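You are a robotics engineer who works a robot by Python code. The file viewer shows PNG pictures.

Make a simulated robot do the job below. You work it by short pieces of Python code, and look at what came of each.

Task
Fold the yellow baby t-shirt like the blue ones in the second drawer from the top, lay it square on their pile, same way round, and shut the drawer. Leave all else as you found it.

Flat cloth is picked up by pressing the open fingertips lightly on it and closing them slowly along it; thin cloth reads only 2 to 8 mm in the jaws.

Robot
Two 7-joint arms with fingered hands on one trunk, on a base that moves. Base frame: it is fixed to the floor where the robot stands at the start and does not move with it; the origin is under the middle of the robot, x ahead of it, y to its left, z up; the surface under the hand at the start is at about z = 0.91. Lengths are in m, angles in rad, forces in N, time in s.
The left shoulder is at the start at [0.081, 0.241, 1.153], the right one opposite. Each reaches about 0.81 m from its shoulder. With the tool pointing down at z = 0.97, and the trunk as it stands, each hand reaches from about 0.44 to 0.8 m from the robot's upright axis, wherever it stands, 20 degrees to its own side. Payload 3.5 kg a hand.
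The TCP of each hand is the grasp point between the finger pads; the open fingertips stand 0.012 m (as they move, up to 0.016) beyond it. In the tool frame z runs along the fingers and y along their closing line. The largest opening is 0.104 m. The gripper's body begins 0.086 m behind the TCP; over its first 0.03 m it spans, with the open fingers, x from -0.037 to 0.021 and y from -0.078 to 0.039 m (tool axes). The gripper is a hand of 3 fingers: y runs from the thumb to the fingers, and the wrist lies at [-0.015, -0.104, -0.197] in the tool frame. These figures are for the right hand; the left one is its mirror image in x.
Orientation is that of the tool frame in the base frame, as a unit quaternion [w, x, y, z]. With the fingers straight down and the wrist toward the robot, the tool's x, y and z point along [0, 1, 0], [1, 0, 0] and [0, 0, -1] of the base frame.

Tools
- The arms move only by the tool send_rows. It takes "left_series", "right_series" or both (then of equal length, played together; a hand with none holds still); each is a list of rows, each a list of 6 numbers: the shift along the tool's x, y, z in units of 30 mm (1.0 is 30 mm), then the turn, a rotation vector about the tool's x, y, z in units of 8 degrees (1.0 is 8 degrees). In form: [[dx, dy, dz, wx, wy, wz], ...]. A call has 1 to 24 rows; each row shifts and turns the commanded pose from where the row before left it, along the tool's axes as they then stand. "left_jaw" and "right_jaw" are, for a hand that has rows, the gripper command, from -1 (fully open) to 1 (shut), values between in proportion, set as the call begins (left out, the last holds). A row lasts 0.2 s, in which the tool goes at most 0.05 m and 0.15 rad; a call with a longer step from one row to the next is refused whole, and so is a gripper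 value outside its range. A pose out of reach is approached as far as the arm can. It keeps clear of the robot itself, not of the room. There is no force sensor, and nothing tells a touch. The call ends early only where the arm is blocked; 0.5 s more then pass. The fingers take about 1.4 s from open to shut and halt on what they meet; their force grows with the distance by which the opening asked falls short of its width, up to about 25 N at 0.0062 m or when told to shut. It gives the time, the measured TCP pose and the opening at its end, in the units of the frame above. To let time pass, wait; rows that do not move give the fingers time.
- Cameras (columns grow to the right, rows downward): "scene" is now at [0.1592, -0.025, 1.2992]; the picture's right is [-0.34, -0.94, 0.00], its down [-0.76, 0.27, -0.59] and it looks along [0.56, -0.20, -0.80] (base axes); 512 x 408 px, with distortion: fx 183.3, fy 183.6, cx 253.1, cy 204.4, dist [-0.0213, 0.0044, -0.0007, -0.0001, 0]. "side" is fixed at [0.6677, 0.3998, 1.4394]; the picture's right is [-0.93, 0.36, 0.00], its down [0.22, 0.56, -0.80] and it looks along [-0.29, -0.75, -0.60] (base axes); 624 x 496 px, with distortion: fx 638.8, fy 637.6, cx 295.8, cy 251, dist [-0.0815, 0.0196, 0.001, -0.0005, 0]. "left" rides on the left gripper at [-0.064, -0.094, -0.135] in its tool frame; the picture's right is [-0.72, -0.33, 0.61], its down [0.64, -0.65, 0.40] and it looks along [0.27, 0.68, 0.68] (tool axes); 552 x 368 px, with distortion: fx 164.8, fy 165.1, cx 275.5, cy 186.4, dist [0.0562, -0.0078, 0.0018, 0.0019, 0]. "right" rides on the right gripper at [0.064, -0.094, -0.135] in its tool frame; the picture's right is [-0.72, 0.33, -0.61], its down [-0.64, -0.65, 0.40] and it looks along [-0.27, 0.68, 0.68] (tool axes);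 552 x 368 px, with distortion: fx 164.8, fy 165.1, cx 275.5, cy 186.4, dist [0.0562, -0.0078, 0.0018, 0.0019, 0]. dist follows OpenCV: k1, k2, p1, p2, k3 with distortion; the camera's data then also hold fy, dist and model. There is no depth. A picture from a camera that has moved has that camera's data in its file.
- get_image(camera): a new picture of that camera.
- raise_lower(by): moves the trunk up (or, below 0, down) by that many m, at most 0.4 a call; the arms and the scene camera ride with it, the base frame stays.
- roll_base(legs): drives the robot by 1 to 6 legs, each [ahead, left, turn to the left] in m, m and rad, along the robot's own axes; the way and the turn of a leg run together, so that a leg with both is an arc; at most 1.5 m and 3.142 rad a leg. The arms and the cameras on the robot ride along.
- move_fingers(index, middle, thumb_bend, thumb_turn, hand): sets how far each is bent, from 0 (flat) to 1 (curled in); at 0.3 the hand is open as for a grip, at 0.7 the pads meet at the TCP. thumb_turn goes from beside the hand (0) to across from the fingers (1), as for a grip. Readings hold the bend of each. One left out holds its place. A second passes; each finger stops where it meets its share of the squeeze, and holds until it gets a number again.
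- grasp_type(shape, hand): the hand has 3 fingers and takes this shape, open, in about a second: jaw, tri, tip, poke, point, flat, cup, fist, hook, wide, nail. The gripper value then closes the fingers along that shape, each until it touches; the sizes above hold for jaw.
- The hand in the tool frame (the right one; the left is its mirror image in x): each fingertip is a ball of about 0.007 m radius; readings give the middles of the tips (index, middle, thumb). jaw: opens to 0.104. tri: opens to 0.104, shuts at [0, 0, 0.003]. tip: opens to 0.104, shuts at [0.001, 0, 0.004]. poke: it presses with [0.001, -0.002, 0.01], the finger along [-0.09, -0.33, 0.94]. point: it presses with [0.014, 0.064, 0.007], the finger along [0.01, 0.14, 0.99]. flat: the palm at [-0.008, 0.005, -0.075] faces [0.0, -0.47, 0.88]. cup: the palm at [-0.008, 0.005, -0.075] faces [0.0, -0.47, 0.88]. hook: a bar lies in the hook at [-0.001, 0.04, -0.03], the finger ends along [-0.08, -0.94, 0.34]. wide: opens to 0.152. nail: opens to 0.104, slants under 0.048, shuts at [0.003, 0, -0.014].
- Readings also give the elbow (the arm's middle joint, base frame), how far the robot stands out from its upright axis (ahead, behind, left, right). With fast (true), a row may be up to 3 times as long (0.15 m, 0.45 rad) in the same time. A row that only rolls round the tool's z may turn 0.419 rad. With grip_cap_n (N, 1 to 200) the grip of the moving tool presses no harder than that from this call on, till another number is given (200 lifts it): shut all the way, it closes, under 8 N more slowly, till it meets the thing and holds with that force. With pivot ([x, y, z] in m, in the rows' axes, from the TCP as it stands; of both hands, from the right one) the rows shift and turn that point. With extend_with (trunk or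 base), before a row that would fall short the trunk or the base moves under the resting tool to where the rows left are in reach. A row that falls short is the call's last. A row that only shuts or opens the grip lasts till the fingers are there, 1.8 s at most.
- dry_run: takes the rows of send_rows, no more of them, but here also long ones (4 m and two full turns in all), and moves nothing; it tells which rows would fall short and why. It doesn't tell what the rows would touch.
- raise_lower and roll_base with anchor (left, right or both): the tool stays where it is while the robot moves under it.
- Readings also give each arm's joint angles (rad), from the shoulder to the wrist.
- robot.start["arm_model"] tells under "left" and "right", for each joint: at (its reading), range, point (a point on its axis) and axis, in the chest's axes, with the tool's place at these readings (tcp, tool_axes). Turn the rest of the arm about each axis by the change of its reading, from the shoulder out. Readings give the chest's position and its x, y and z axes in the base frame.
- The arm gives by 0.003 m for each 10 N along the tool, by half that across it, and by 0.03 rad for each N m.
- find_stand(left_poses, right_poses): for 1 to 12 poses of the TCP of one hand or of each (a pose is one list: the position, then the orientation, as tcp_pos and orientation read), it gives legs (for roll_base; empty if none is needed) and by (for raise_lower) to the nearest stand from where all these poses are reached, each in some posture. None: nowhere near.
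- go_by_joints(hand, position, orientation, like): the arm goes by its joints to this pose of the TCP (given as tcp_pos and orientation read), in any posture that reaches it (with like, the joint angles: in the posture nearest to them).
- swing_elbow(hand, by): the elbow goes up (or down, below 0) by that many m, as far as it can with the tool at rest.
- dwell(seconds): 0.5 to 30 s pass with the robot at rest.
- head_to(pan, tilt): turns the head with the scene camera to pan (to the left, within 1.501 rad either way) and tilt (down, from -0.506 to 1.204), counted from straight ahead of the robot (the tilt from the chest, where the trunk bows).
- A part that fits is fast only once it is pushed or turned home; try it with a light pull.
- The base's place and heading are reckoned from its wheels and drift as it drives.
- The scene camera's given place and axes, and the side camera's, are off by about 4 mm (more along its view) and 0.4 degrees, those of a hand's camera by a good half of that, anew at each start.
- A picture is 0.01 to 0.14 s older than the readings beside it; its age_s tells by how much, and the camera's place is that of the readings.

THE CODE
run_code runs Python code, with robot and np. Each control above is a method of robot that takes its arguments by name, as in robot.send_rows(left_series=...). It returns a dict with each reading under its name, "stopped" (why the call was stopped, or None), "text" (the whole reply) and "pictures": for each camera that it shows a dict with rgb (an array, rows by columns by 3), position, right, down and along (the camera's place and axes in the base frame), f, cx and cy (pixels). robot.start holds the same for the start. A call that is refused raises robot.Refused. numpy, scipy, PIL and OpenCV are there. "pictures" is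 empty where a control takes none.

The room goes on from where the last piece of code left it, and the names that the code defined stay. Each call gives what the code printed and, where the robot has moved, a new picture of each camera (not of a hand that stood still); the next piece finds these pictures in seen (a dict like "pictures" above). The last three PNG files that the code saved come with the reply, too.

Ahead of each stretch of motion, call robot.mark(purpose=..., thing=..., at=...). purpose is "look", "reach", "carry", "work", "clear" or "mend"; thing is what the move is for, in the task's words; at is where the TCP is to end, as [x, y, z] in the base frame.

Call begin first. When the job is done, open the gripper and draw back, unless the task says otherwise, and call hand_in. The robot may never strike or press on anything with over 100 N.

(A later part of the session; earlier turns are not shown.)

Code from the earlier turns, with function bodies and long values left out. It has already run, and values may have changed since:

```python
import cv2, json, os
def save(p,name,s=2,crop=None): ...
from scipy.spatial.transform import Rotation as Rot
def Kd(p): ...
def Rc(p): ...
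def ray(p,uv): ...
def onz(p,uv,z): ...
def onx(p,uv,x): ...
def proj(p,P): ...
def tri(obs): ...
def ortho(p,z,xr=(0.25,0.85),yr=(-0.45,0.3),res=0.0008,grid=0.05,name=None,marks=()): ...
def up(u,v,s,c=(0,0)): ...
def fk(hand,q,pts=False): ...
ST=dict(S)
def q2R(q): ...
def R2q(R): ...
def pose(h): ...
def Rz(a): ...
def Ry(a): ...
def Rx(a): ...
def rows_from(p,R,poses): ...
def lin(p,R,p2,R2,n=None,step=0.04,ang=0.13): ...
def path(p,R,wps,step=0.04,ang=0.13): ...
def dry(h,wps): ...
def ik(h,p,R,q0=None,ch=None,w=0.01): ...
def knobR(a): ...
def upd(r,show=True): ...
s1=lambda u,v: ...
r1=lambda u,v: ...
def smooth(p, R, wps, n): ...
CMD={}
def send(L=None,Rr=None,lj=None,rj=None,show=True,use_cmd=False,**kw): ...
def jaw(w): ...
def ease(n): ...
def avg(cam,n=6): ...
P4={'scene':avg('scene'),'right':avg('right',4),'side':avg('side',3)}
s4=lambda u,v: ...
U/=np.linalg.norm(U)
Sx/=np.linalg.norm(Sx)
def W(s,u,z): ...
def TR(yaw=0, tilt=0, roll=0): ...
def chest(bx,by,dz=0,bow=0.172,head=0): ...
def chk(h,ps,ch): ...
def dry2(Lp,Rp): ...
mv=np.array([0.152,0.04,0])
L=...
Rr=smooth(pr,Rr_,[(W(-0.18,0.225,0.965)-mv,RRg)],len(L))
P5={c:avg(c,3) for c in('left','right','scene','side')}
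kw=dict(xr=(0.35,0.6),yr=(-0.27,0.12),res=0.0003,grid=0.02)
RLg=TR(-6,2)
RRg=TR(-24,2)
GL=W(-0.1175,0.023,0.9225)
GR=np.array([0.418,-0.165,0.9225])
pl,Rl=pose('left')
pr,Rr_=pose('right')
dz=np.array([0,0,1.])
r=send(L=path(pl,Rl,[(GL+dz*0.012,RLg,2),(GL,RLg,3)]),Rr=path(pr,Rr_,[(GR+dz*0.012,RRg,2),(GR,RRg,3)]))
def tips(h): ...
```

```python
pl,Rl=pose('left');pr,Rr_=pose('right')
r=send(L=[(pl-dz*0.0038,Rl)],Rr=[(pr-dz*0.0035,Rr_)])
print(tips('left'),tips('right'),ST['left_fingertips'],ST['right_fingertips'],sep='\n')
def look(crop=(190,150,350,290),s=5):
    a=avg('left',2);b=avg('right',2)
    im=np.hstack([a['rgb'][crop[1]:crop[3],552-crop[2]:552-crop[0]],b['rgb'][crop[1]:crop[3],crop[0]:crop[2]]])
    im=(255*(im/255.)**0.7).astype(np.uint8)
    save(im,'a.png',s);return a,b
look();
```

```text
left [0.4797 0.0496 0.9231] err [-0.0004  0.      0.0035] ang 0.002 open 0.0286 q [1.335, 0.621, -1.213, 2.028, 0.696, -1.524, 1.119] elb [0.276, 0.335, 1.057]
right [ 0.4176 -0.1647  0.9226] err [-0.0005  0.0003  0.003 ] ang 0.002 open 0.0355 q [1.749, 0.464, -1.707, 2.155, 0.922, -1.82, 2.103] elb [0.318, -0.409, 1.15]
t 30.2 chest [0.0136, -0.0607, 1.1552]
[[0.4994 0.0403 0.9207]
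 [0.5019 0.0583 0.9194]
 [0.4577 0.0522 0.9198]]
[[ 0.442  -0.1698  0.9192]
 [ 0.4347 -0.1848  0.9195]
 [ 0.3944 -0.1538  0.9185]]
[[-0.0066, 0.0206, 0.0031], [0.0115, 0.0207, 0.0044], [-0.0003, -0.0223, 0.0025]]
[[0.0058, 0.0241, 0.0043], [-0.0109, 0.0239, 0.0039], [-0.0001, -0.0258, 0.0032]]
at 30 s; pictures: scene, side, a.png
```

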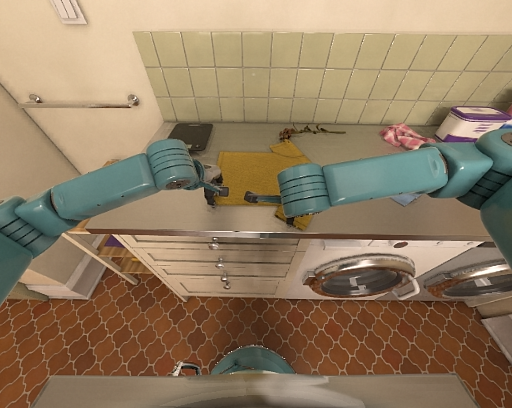

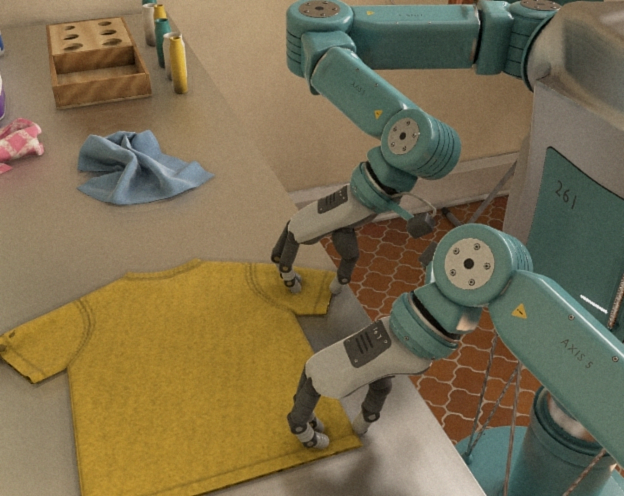

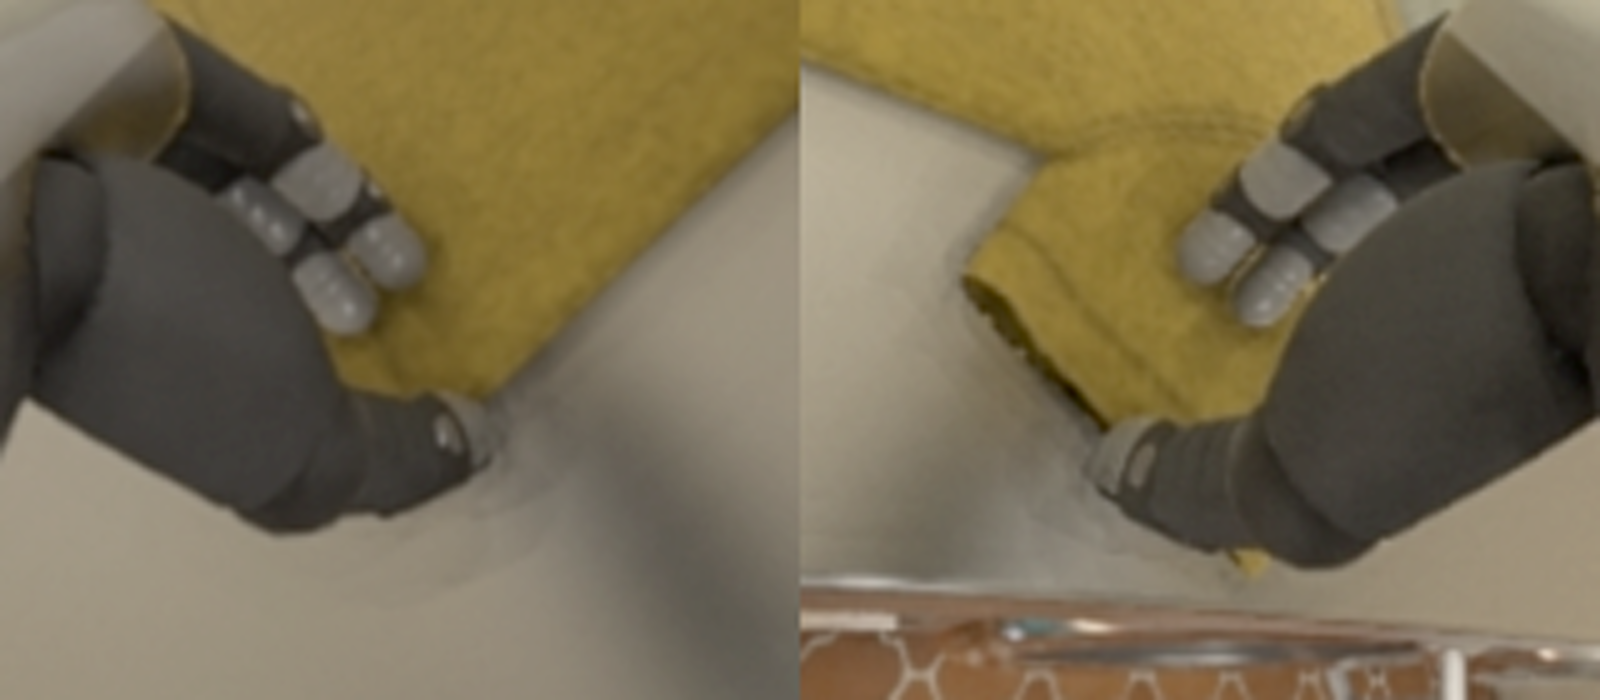

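```python
pl,Rl=pose('left');pr,Rr_=pose('right')
r=send(L=[(pl+dz*0.002,Rl)],Rr=[(pr+dz*0.0018,Rr_)])
print(tips('left'),tips('right'),ST['left_fingertips'],ST['right_fingertips'],sep='\n');print(r['text'][-400:])
```

```text
left [0.4804 0.0496 0.9233] err [ 0.0007  0.     -0.0018] ang 0.002 open 0.027 q [1.333, 0.62, -1.216, 2.023, 0.695, -1.518, 1.117] elb [0.275, 0.335, 1.059]
right [ 0.4182 -0.1648  0.9227] err [ 0.0006 -0.0001 -0.0017] ang 0.000 open 0.0359 q [1.768, 0.459, -1.733, 2.15, 0.93, -1.799, 2.115] elb [0.318, -0.408, 1.1559]
t 30.7 chest [0.0132, -0.0606, 1.1569]
[[0.5013 0.0403 0.9205]
 [0.5026 0.0583 0.9196]
 [0.4584 0.0522 0.92  ]]
[[ 0.4426 -0.1699  0.9193]
 [ 0.4353 -0.1849  0.9196]
 [ 0.395  -0.1539  0.9186]]
[[-0.0065, 0.0218, 0.0035], [0.0115, 0.0207, 0.0044], [-0.0003, -0.0223, 0.0025]]
[[0.0058, 0.0241, 0.0043], [-0.0109, 0.0239, 0.0039], [-0.0001, -0.0258, 0.0032]]
ow a turn about the tool's z of: [3.665, -2.094]
right joints allow a turn about the tool's z of: [1.047, -4.712]
trunk travel left (down, up): [-0.25, 0.504]
robot x, y, heading: [-0.0508, -0.0624, 0.009]
stands out: [0.59, 0.24, 0.46, 0.41]
chest position: [0.0132, -0.0606, 1.1569]
chest axes: [[0.9855, 0.0048, -0.1695], [-0.0049, 1.0, 0.0], [0.1695, 0.0009, 0.9855]]
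head pan, tilt: [0.0, 0.852]
at 31 s; pictures: scene, side
```

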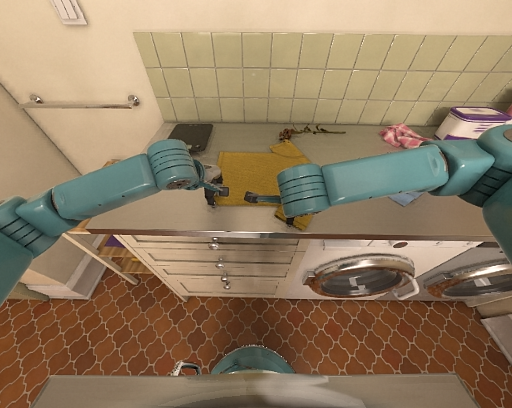

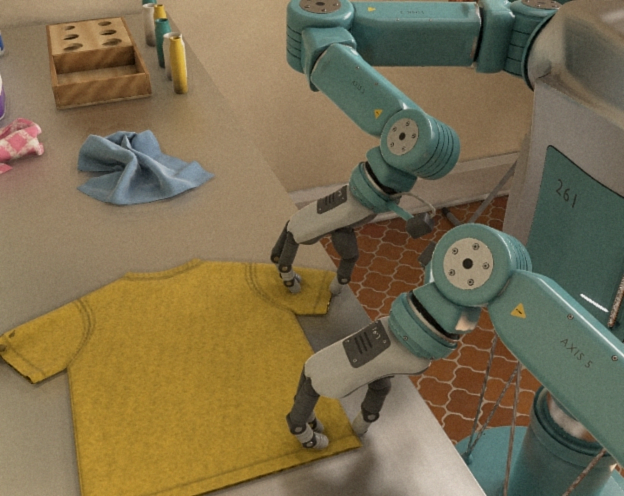

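```python
CMD['left']=(np.array([0.480,0.0493,0.9207]),RLg);CMD['right']=(np.array([0.418,-0.165,0.9208]),RRg)
robot.mark(purpose='work',thing='yellow baby t-shirt, near side',at=[0.49,0.048,0.922])
def flat(v): v=np.array([v[0],v[1],0.]);return v/np.linalg.norm(v)
L=lin(*CMD['left'],CMD['left'][0]+flat(RLg[:,1])*0.009+dz*0.0008,RLg,4)
Rr=lin(*CMD['right'],CMD['right'][0]+flat(RRg[:,1])*0.011+dz*0.0004,RRg,4)
r=send(L=L+[L[-1]]*2,Rr=Rr+[Rr[-1]]*2,lj=1,rj=1,use_cmd=True,grip_cap_n=7.5)
print(tips('left'),tips('right'),ST['left_fingertips'],ST['right_fingertips'],sep='\n');look();
```

```text
left [0.4892 0.0486 0.924 ] err [0.0003 0.0005 0.0025] ang 0.004 open 0.0 q [1.339, 0.606, -1.213, 1.986, 0.696, -1.506, 1.098] elb [0.278, 0.331, 1.06]
right [ 0.4282 -0.1692  0.9237] err [0.0003 0.0005 0.0025] ang 0.006 open 0.0 q [1.772, 0.475, -1.733, 2.128, 0.922, -1.778, 2.082] elb [0.316, -0.413, 1.157]
t 32.3 chest [0.0132, -0.0606, 1.1569]
[[0.4938 0.0424 0.9192]
 [0.4946 0.059  0.92  ]
 [0.4798 0.0498 0.919 ]]
[[ 0.4342 -0.1644  0.92  ]
 [ 0.4273 -0.1802  0.9187]
 [ 0.4168 -0.1641  0.9194]]
[[-0.0056, 0.0052, 0.005], [0.011, 0.0038, 0.0042], [-0.0001, -0.0096, 0.0047]]
[[0.0069, 0.0032, 0.0039], [-0.0103, 0.0037, 0.0051], [-0.0003, -0.0126, 0.0038]]
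at 32 s; pictures: scene, right, left, side, a.png
```

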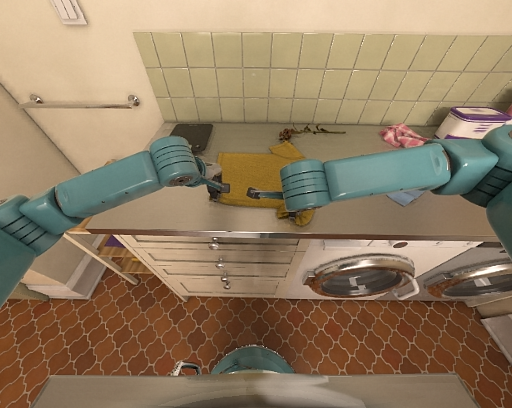

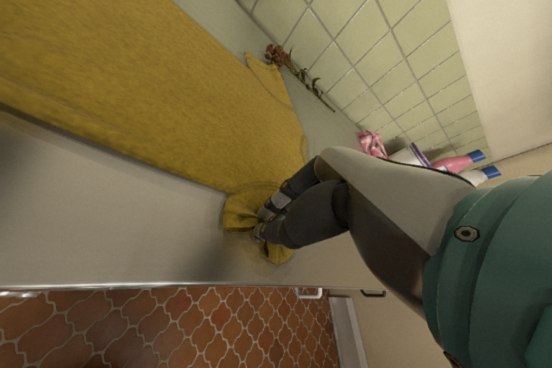

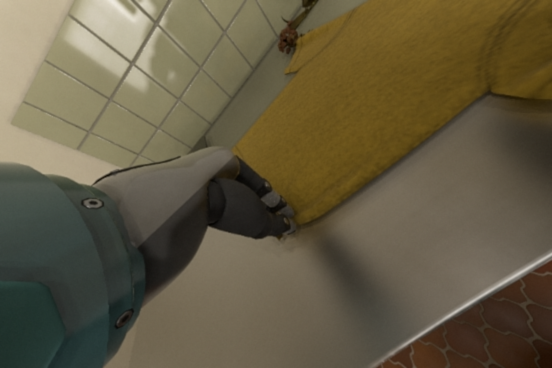

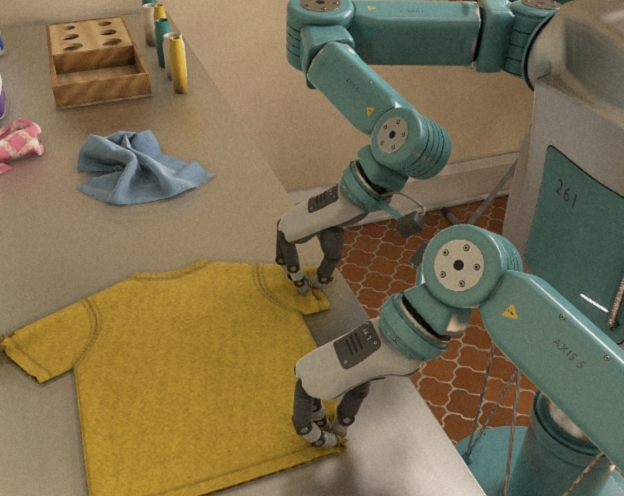

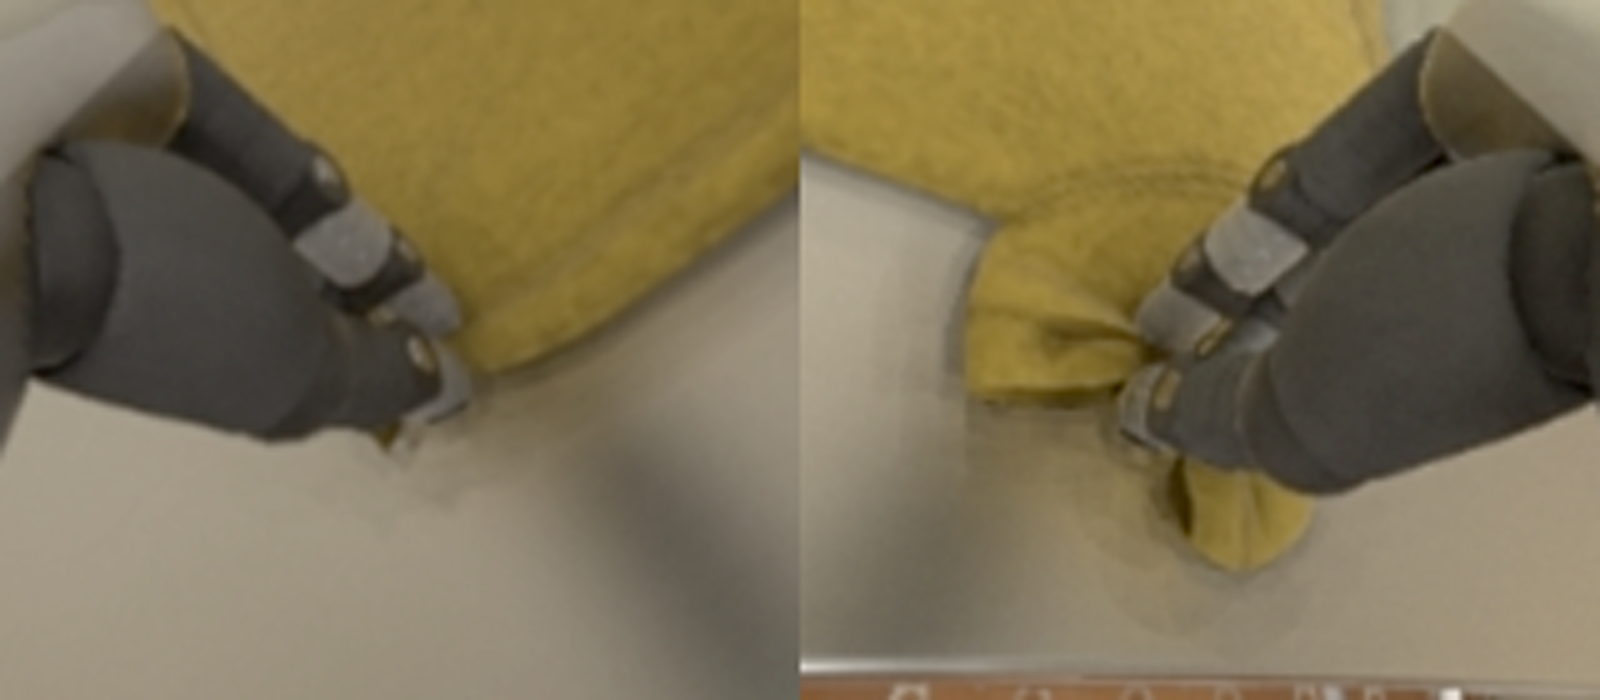

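```python
def ymask(im):
    h=cv2.cvtColor(im,cv2.COLOR_RGB2HSV);return (h[...,0]>15)&(h[...,0]<32)&(h[...,1]>150)&(h[...,2]>60)
def edges(p,z=0.914,ys=(0.04,0,-0.05,-0.1)):
    res=0.0005;im=ortho(p,z,xr=(0.35,0.85),yr=(-0.35,0.15),res=res,grid=0);m=ymask(im)
    for y in ys:
        c=int((0.15-y)/res);rr=np.where(m[:,c-2:c+3].mean(1)>0.5)[0]
        if len(rr): print('y %.2f: x %.4f .. %.4f  w %.4f'%(y,0.85-rr.max()*res,0.85-rr.min()*res,(rr.max()-rr.min())*res))
edges(P4['side'],ys=(0.0,-0.05,-0.1));edges(seen['side'],ys=(0.0,-0.05,-0.1))
O=np.array([0.592,0.0695,0])
def su(p): d=np.array(p)-O;return d@Sx,d@U
print(su(CMD['left'][0]),su(CMD['right'][0]))
sl,ul=su(CMD['left'][0]);sr,ur=su(CMD['right'][0])
L=smooth(*CMD['left'],[(W(sl+0.004,ul,0.936),TR(-5,0)),(W(-0.078,ul,0.951),TR(-3,-10))],7)
Rr=smooth(*CMD['right'],[(W(sr+0.018,ur,0.962),TR(-18,0)),(W(-0.078,ur,1.000),TR(-2,-8))],7)
r=send(L=L,Rr=Rr,use_cmd=True,grip_cap_n=20);look();
```

```text
y 0.00: x 0.4700 .. 0.7350  w 0.2650
y -0.05: x 0.4690 .. 0.7335  w 0.2645
y -0.10: x 0.4680 .. 0.7325  w 0.2645
y 0.00: x 0.5185 .. 0.7285  w 0.2100
y -0.05: x 0.4970 .. 0.7270  w 0.2300
y -0.10: x 0.4575 .. 0.7260  w 0.2685
(np.float64(-0.10253281449013495), np.float64(0.023826098469595568)) (np.float64(-0.158276495834638), np.float64(0.243085807315964))
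left [0.5128 0.0472 0.9518] err [-0.0007 -0.0004  0.0008] ang 0.006 open 0.0 q [1.456, 0.476, -1.148, 1.691, 0.939, -1.62, 0.965] elb [0.304, 0.296, 1.086]
right [ 0.5078 -0.1719  0.9998] err [-0.0004 -0.0003 -0.0002] ang 0.008 open 0.0 q [1.878, 0.552, -1.567, 1.751, 1.213, -1.466, 1.281] elb [0.305, -0.433, 1.191]
t 34.9 chest [0.0138, -0.0606, 1.157]
at 35 s; pictures: scene, right, left, side, a.png
```

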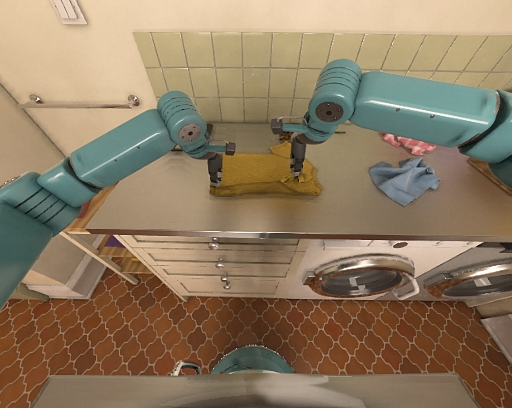

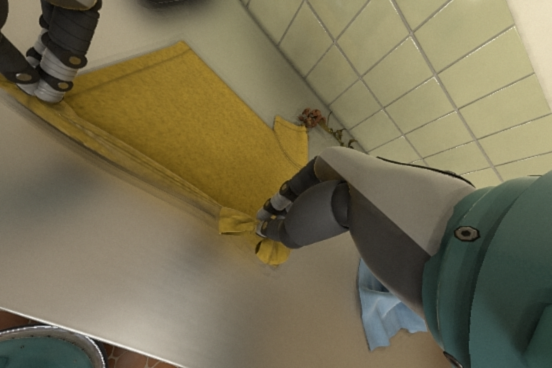

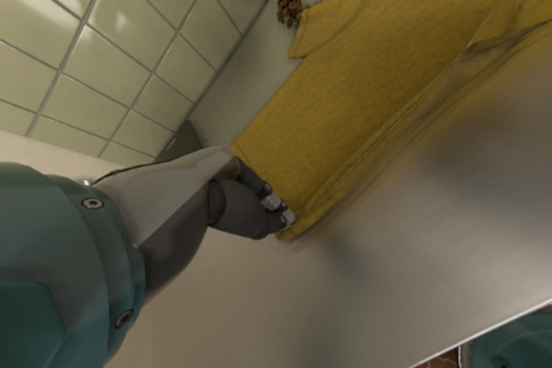

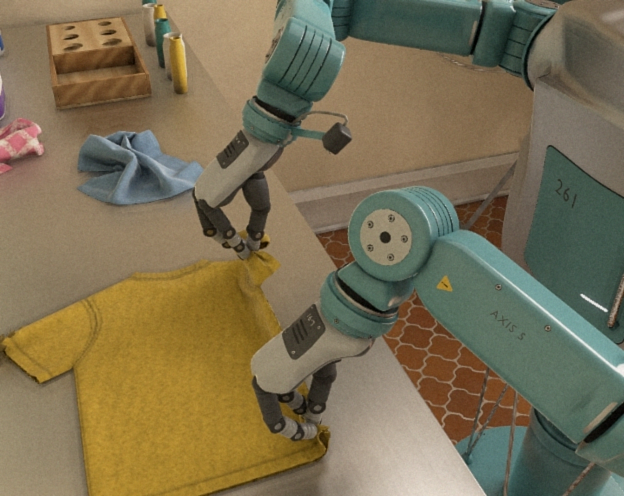

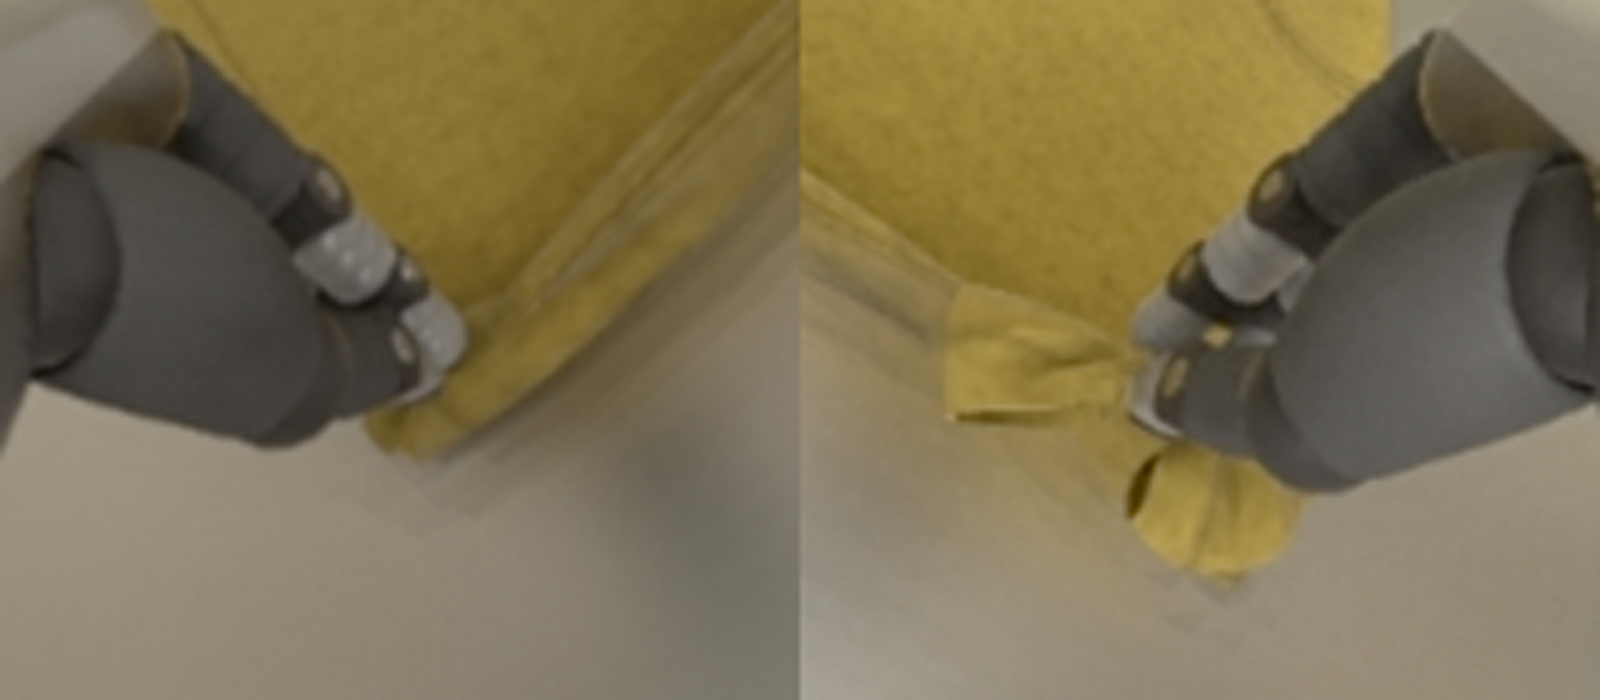

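```python
def gam(im,g=0.8): return (255*(im/255.)**g).astype(np.uint8)
P6={c:avg(c,4) for c in('left','right','scene','side')}
save(gam(P6['side']['rgb']),'a.png',4,(120,200,400,496))
save(gam(P6['scene']['rgb']),'b.png',9,(195,125,335,210))
save(np.vstack([gam(P6['left']['rgb'][0:280,220:552],0.7),gam(P6['right']['rgb'][0:280,0:332],0.7)]),'c.png',2.6)
```

```text
at 35 s; pictures: a.png, b.png, c.png
```

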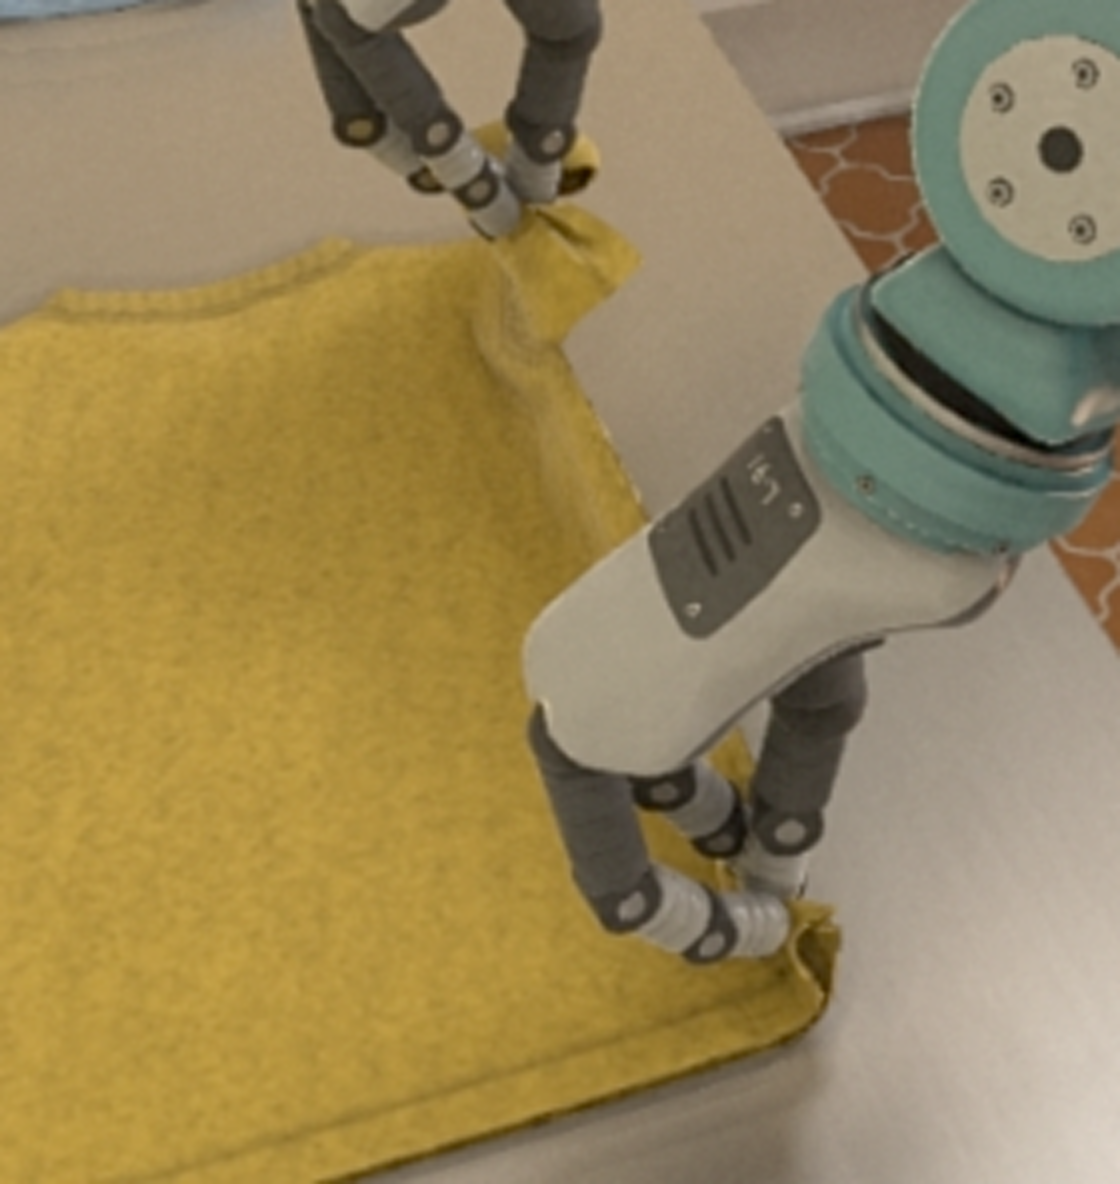

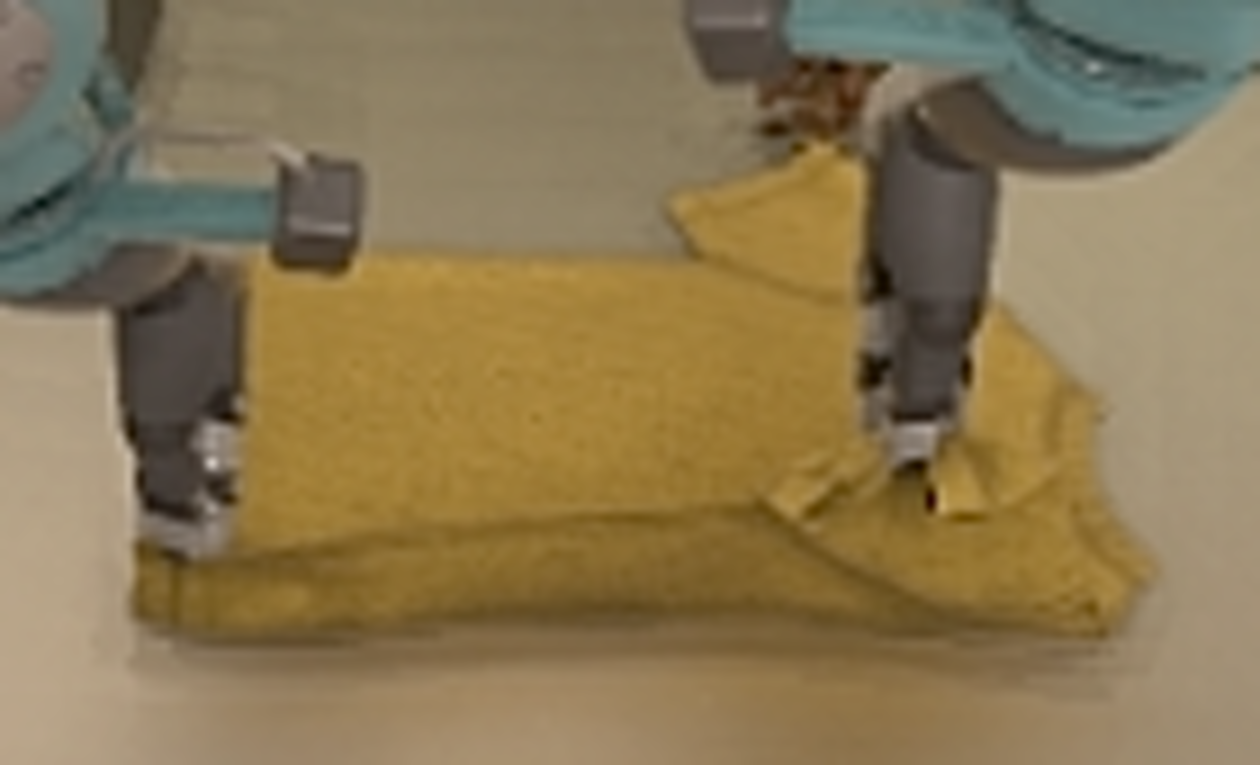

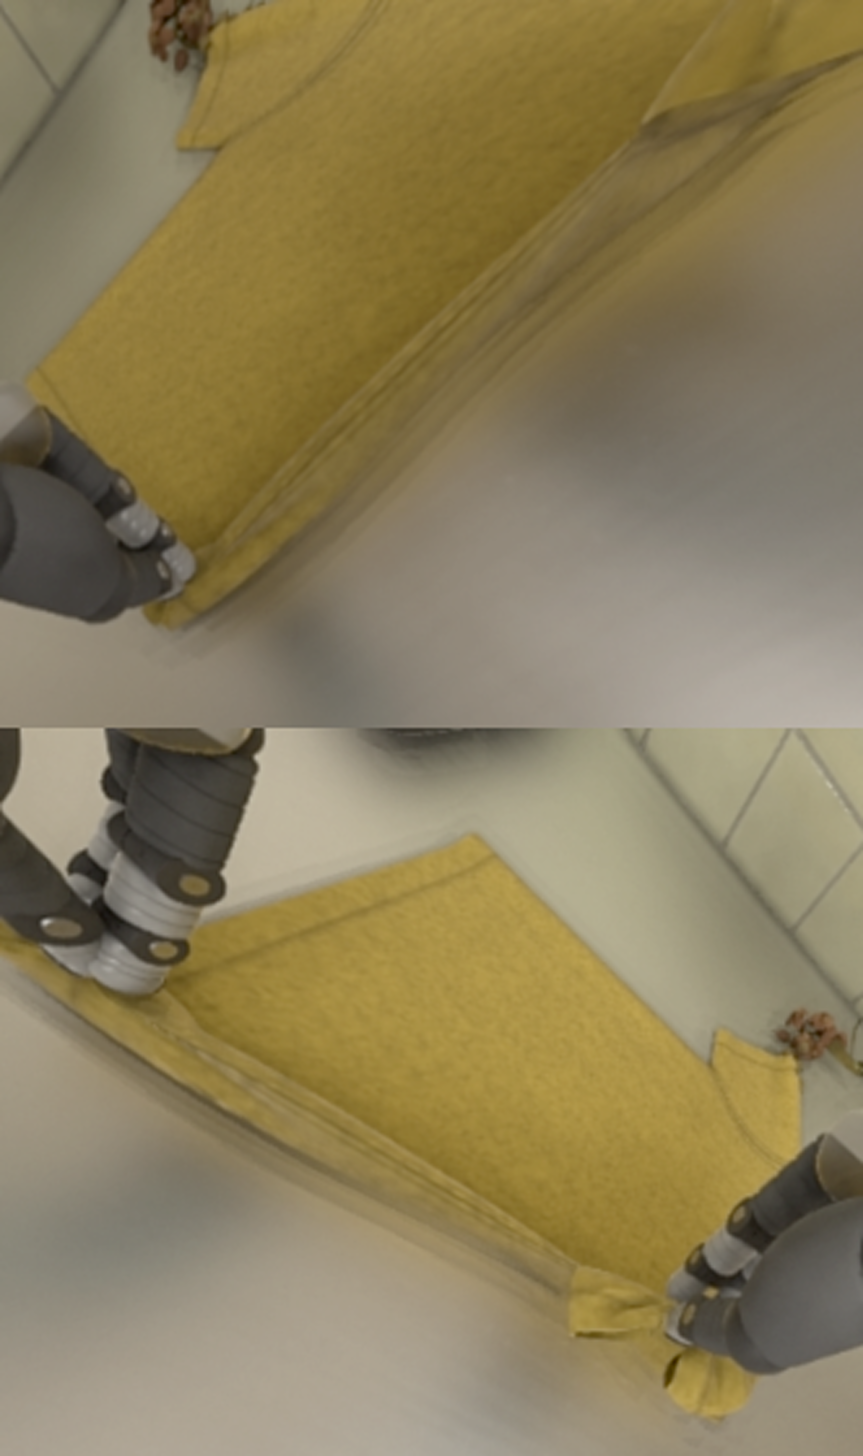

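```python
robot.mark(purpose='work',thing='yellow baby t-shirt, near side',at=list(W(-0.04,ul,0.934)))
L=smooth(*CMD['left'],[(W(-0.058,ul,0.947),TR(-2,-20)),(W(-0.040,ul,0.934),TR(0,-30))],7)
Rr=smooth(*CMD['right'],[(W(-0.025,ur,0.975),TR(8,-16)),(W(0.012,ur,0.937),TR(16,-22))],7)
print(dry2(L,Rr)[:300])
r=send(L=L,Rr=Rr,use_cmd=True)
P7={c:avg(c,3) for c in('left','right','scene','side')}
save(gam(P7['side']['rgb']),'a.png',3.5,(60,200,400,496))
ortho(P7['scene'],0.916,xr=(0.45,0.85),yr=(-0.33,0.12),res=0.0005,grid=0.02,name='b.png')
ortho(P7['right'],0.916,xr=(0.45,0.85),yr=(-0.33,0.12),res=0.0005,grid=0.02,name='c.png');
```

```text
every row is in reach
left fingertips at the last pose, as now bent (base frame): [[0.548, 0.04, 0.932], [0.551, 0.059, 0.928], [0.547, 0.049, 0.934]]
right fingertips at the last pose, as now bent (base frame): [[0.596, -0.168, 0.933], [0.601, -0.186, 0.933], [0.588, -0.177, 0.938]]
left [0.55   0.0459 0.9346] err [-0.0014 -0.0007  0.0006] ang 0.005 open 0.0 q [1.555, 0.201, -1.141, 0.981, 1.115, -1.684, 0.658] elb [0.33, 0.216, 1.109]
right [ 0.5974 -0.1743  0.9369] err [-0.0008 -0.0005 -0.0001] ang 0.003 open 0.0 q [1.731, 0.204, -1.518, 0.819, 1.436, -1.356, 0.37] elb [0.336, -0.333, 1.152]
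t 36.9 chest [0.0138, -0.0606, 1.1571]
at 37 s; pictures: scene, right, left, side, a.png, b.png, c.png
```

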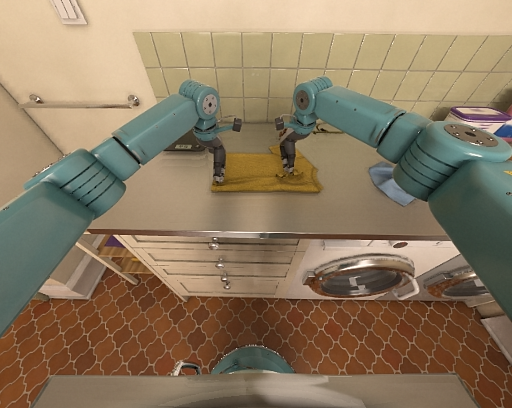

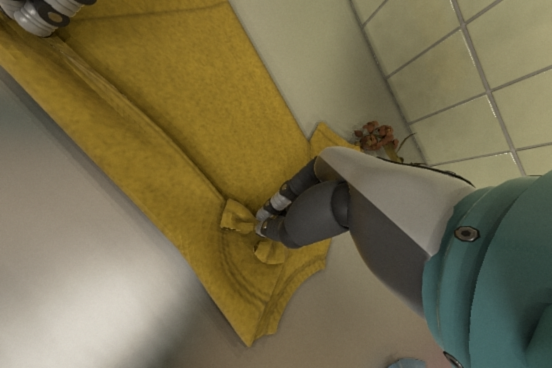

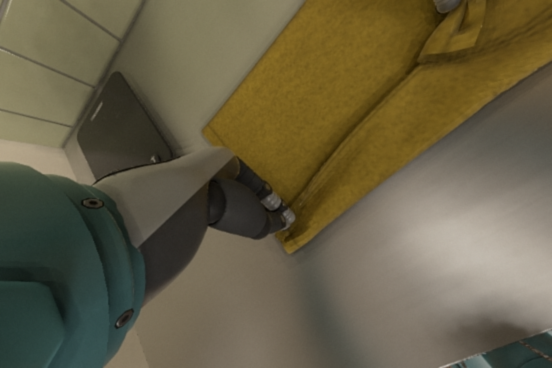

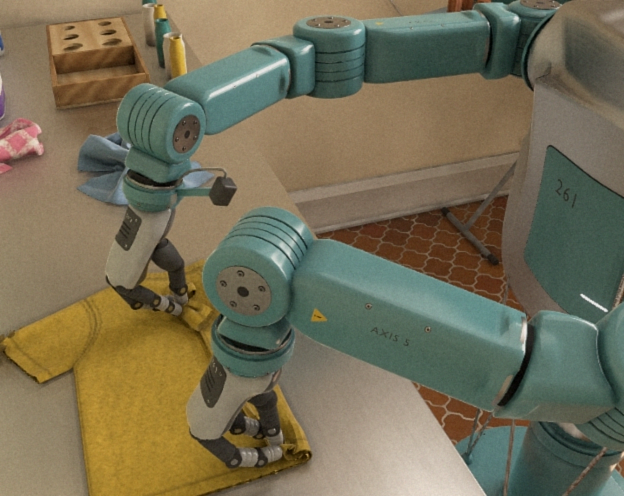

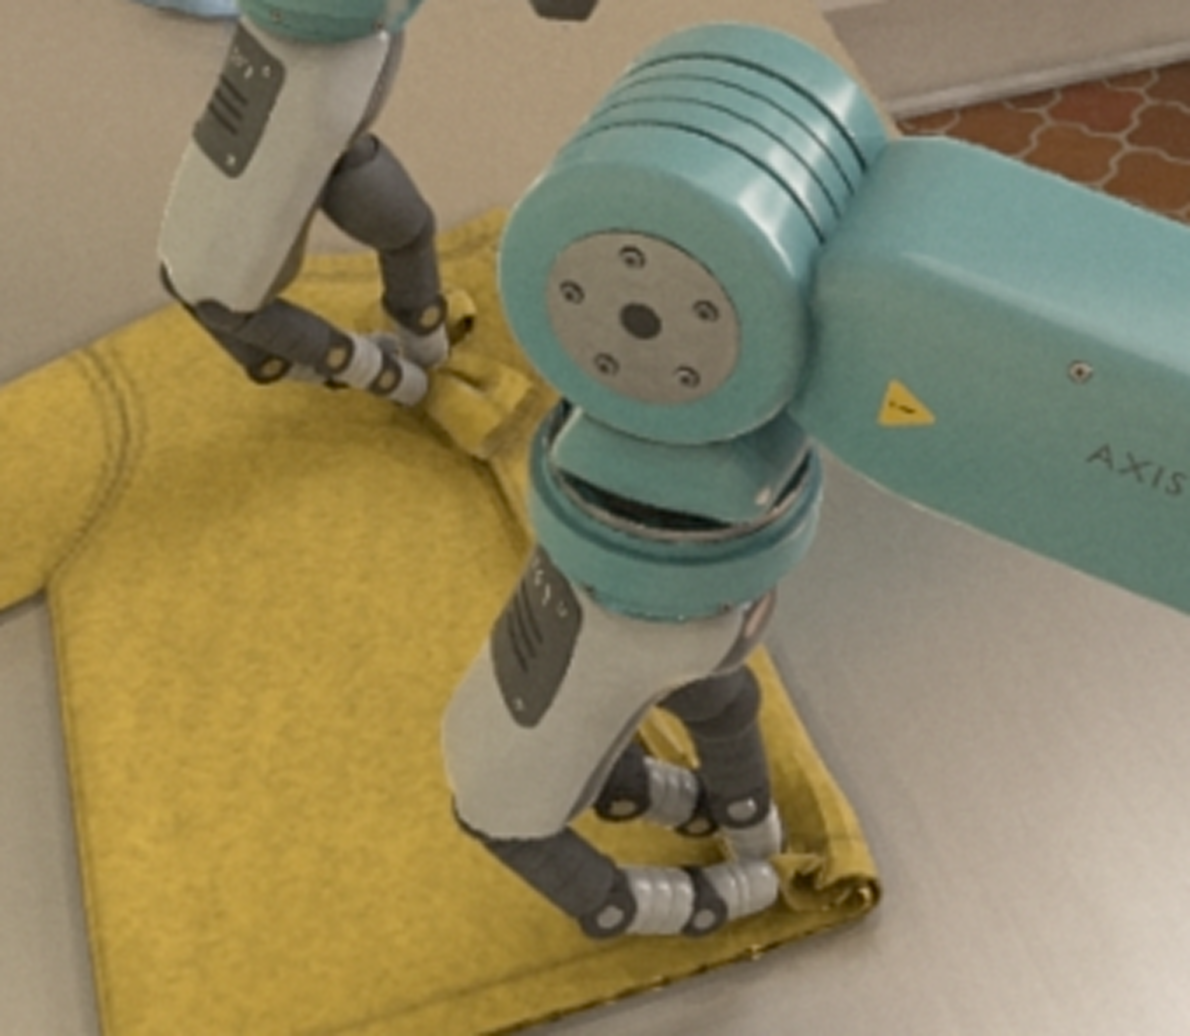

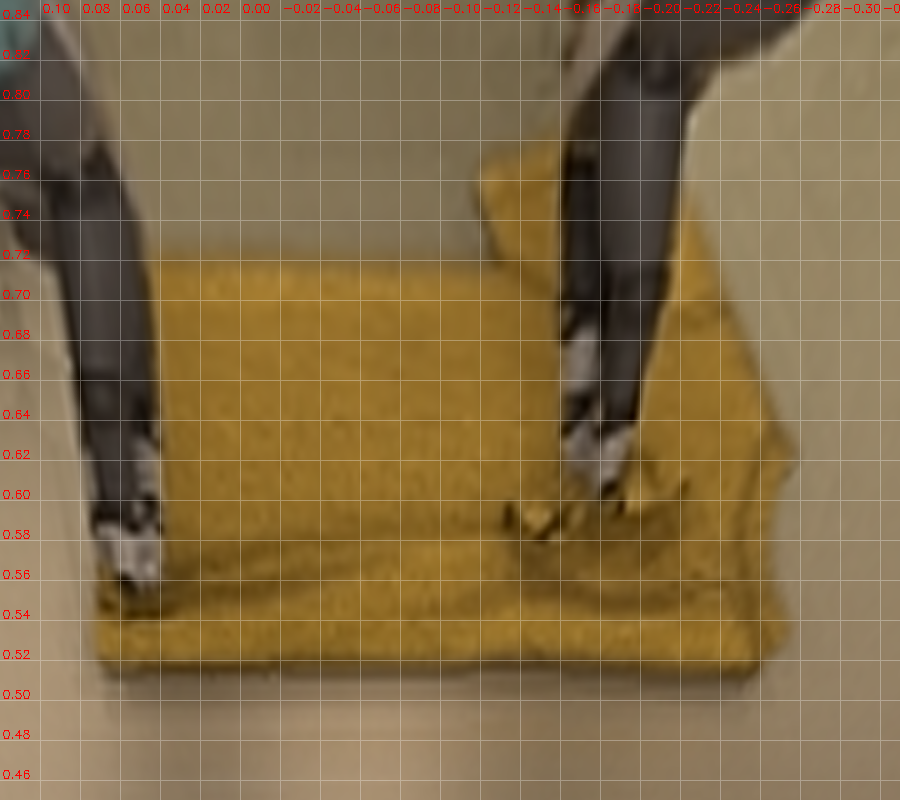

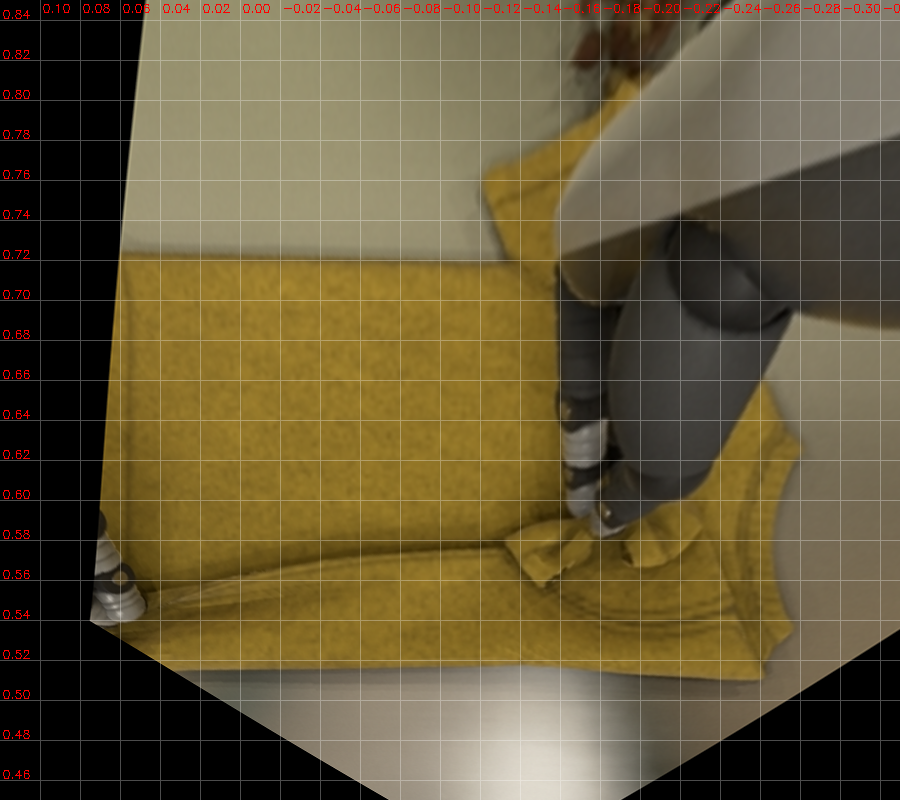

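```python
robot.mark(purpose='clear',thing='yellow baby t-shirt, near side',at=list(W(-0.022,ul,0.934)))
L=lin(*CMD['left'],W(-0.022,ul,0.934),TR(0,-8),4)
Rr=lin(*CMD['right'],W(0.032,ur-0.004,0.935),TR(14,-4),4)
r=send(L=L,Rr=Rr,use_cmd=True,lj=jaw(0.034),rj=jaw(0.038))
def look3(side=(60,200,400,496),xr=(0.45,0.85),yr=(-0.33,0.12),z=0.916):
    P={c:avg(c,3) for c in('left','right','scene','side')}
    save(gam(P['side']['rgb']),'a.png',3.5,side)
    ortho(dict(P['left'],rgb=gam(P['left']['rgb'],0.7)),z,xr=xr,yr=yr,res=0.0005,grid=0.02,name='b.png')
    ortho(dict(P['right'],rgb=gam(P['right']['rgb'],0.7)),z,xr=xr,yr=yr,res=0.0005,grid=0.02,name='c.png');return P
P8=look3();print(tips('left'),tips('right'))
```

```text
left [0.5686 0.0454 0.9344] err [-0.0008 -0.0008  0.0004] ang 0.004 open 0.0345 q [1.484, 0.387, -1.199, 1.438, 0.881, -1.492, 0.913] elb [0.314, 0.271, 1.089]
right [ 0.6176 -0.171   0.9349] err [-0.0007 -0.0007 -0.0001] ang 0.005 open 0.0377 q [1.726, 0.407, -1.592, 1.23, 1.21, -1.075, 0.707] elb [0.324, -0.392, 1.148]
t 38.2 chest [0.0142, -0.0605, 1.1563]
[[0.5916 0.0387 0.9273]
 [0.5926 0.0562 0.9271]
 [0.5439 0.0462 0.9353]] [[ 0.6409 -0.1594  0.9291]
 [ 0.6447 -0.176   0.9285]
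 [ 0.591  -0.1771  0.9334]]
at 38 s; pictures: scene, right, left, side, a.png, b.png, c.png
```

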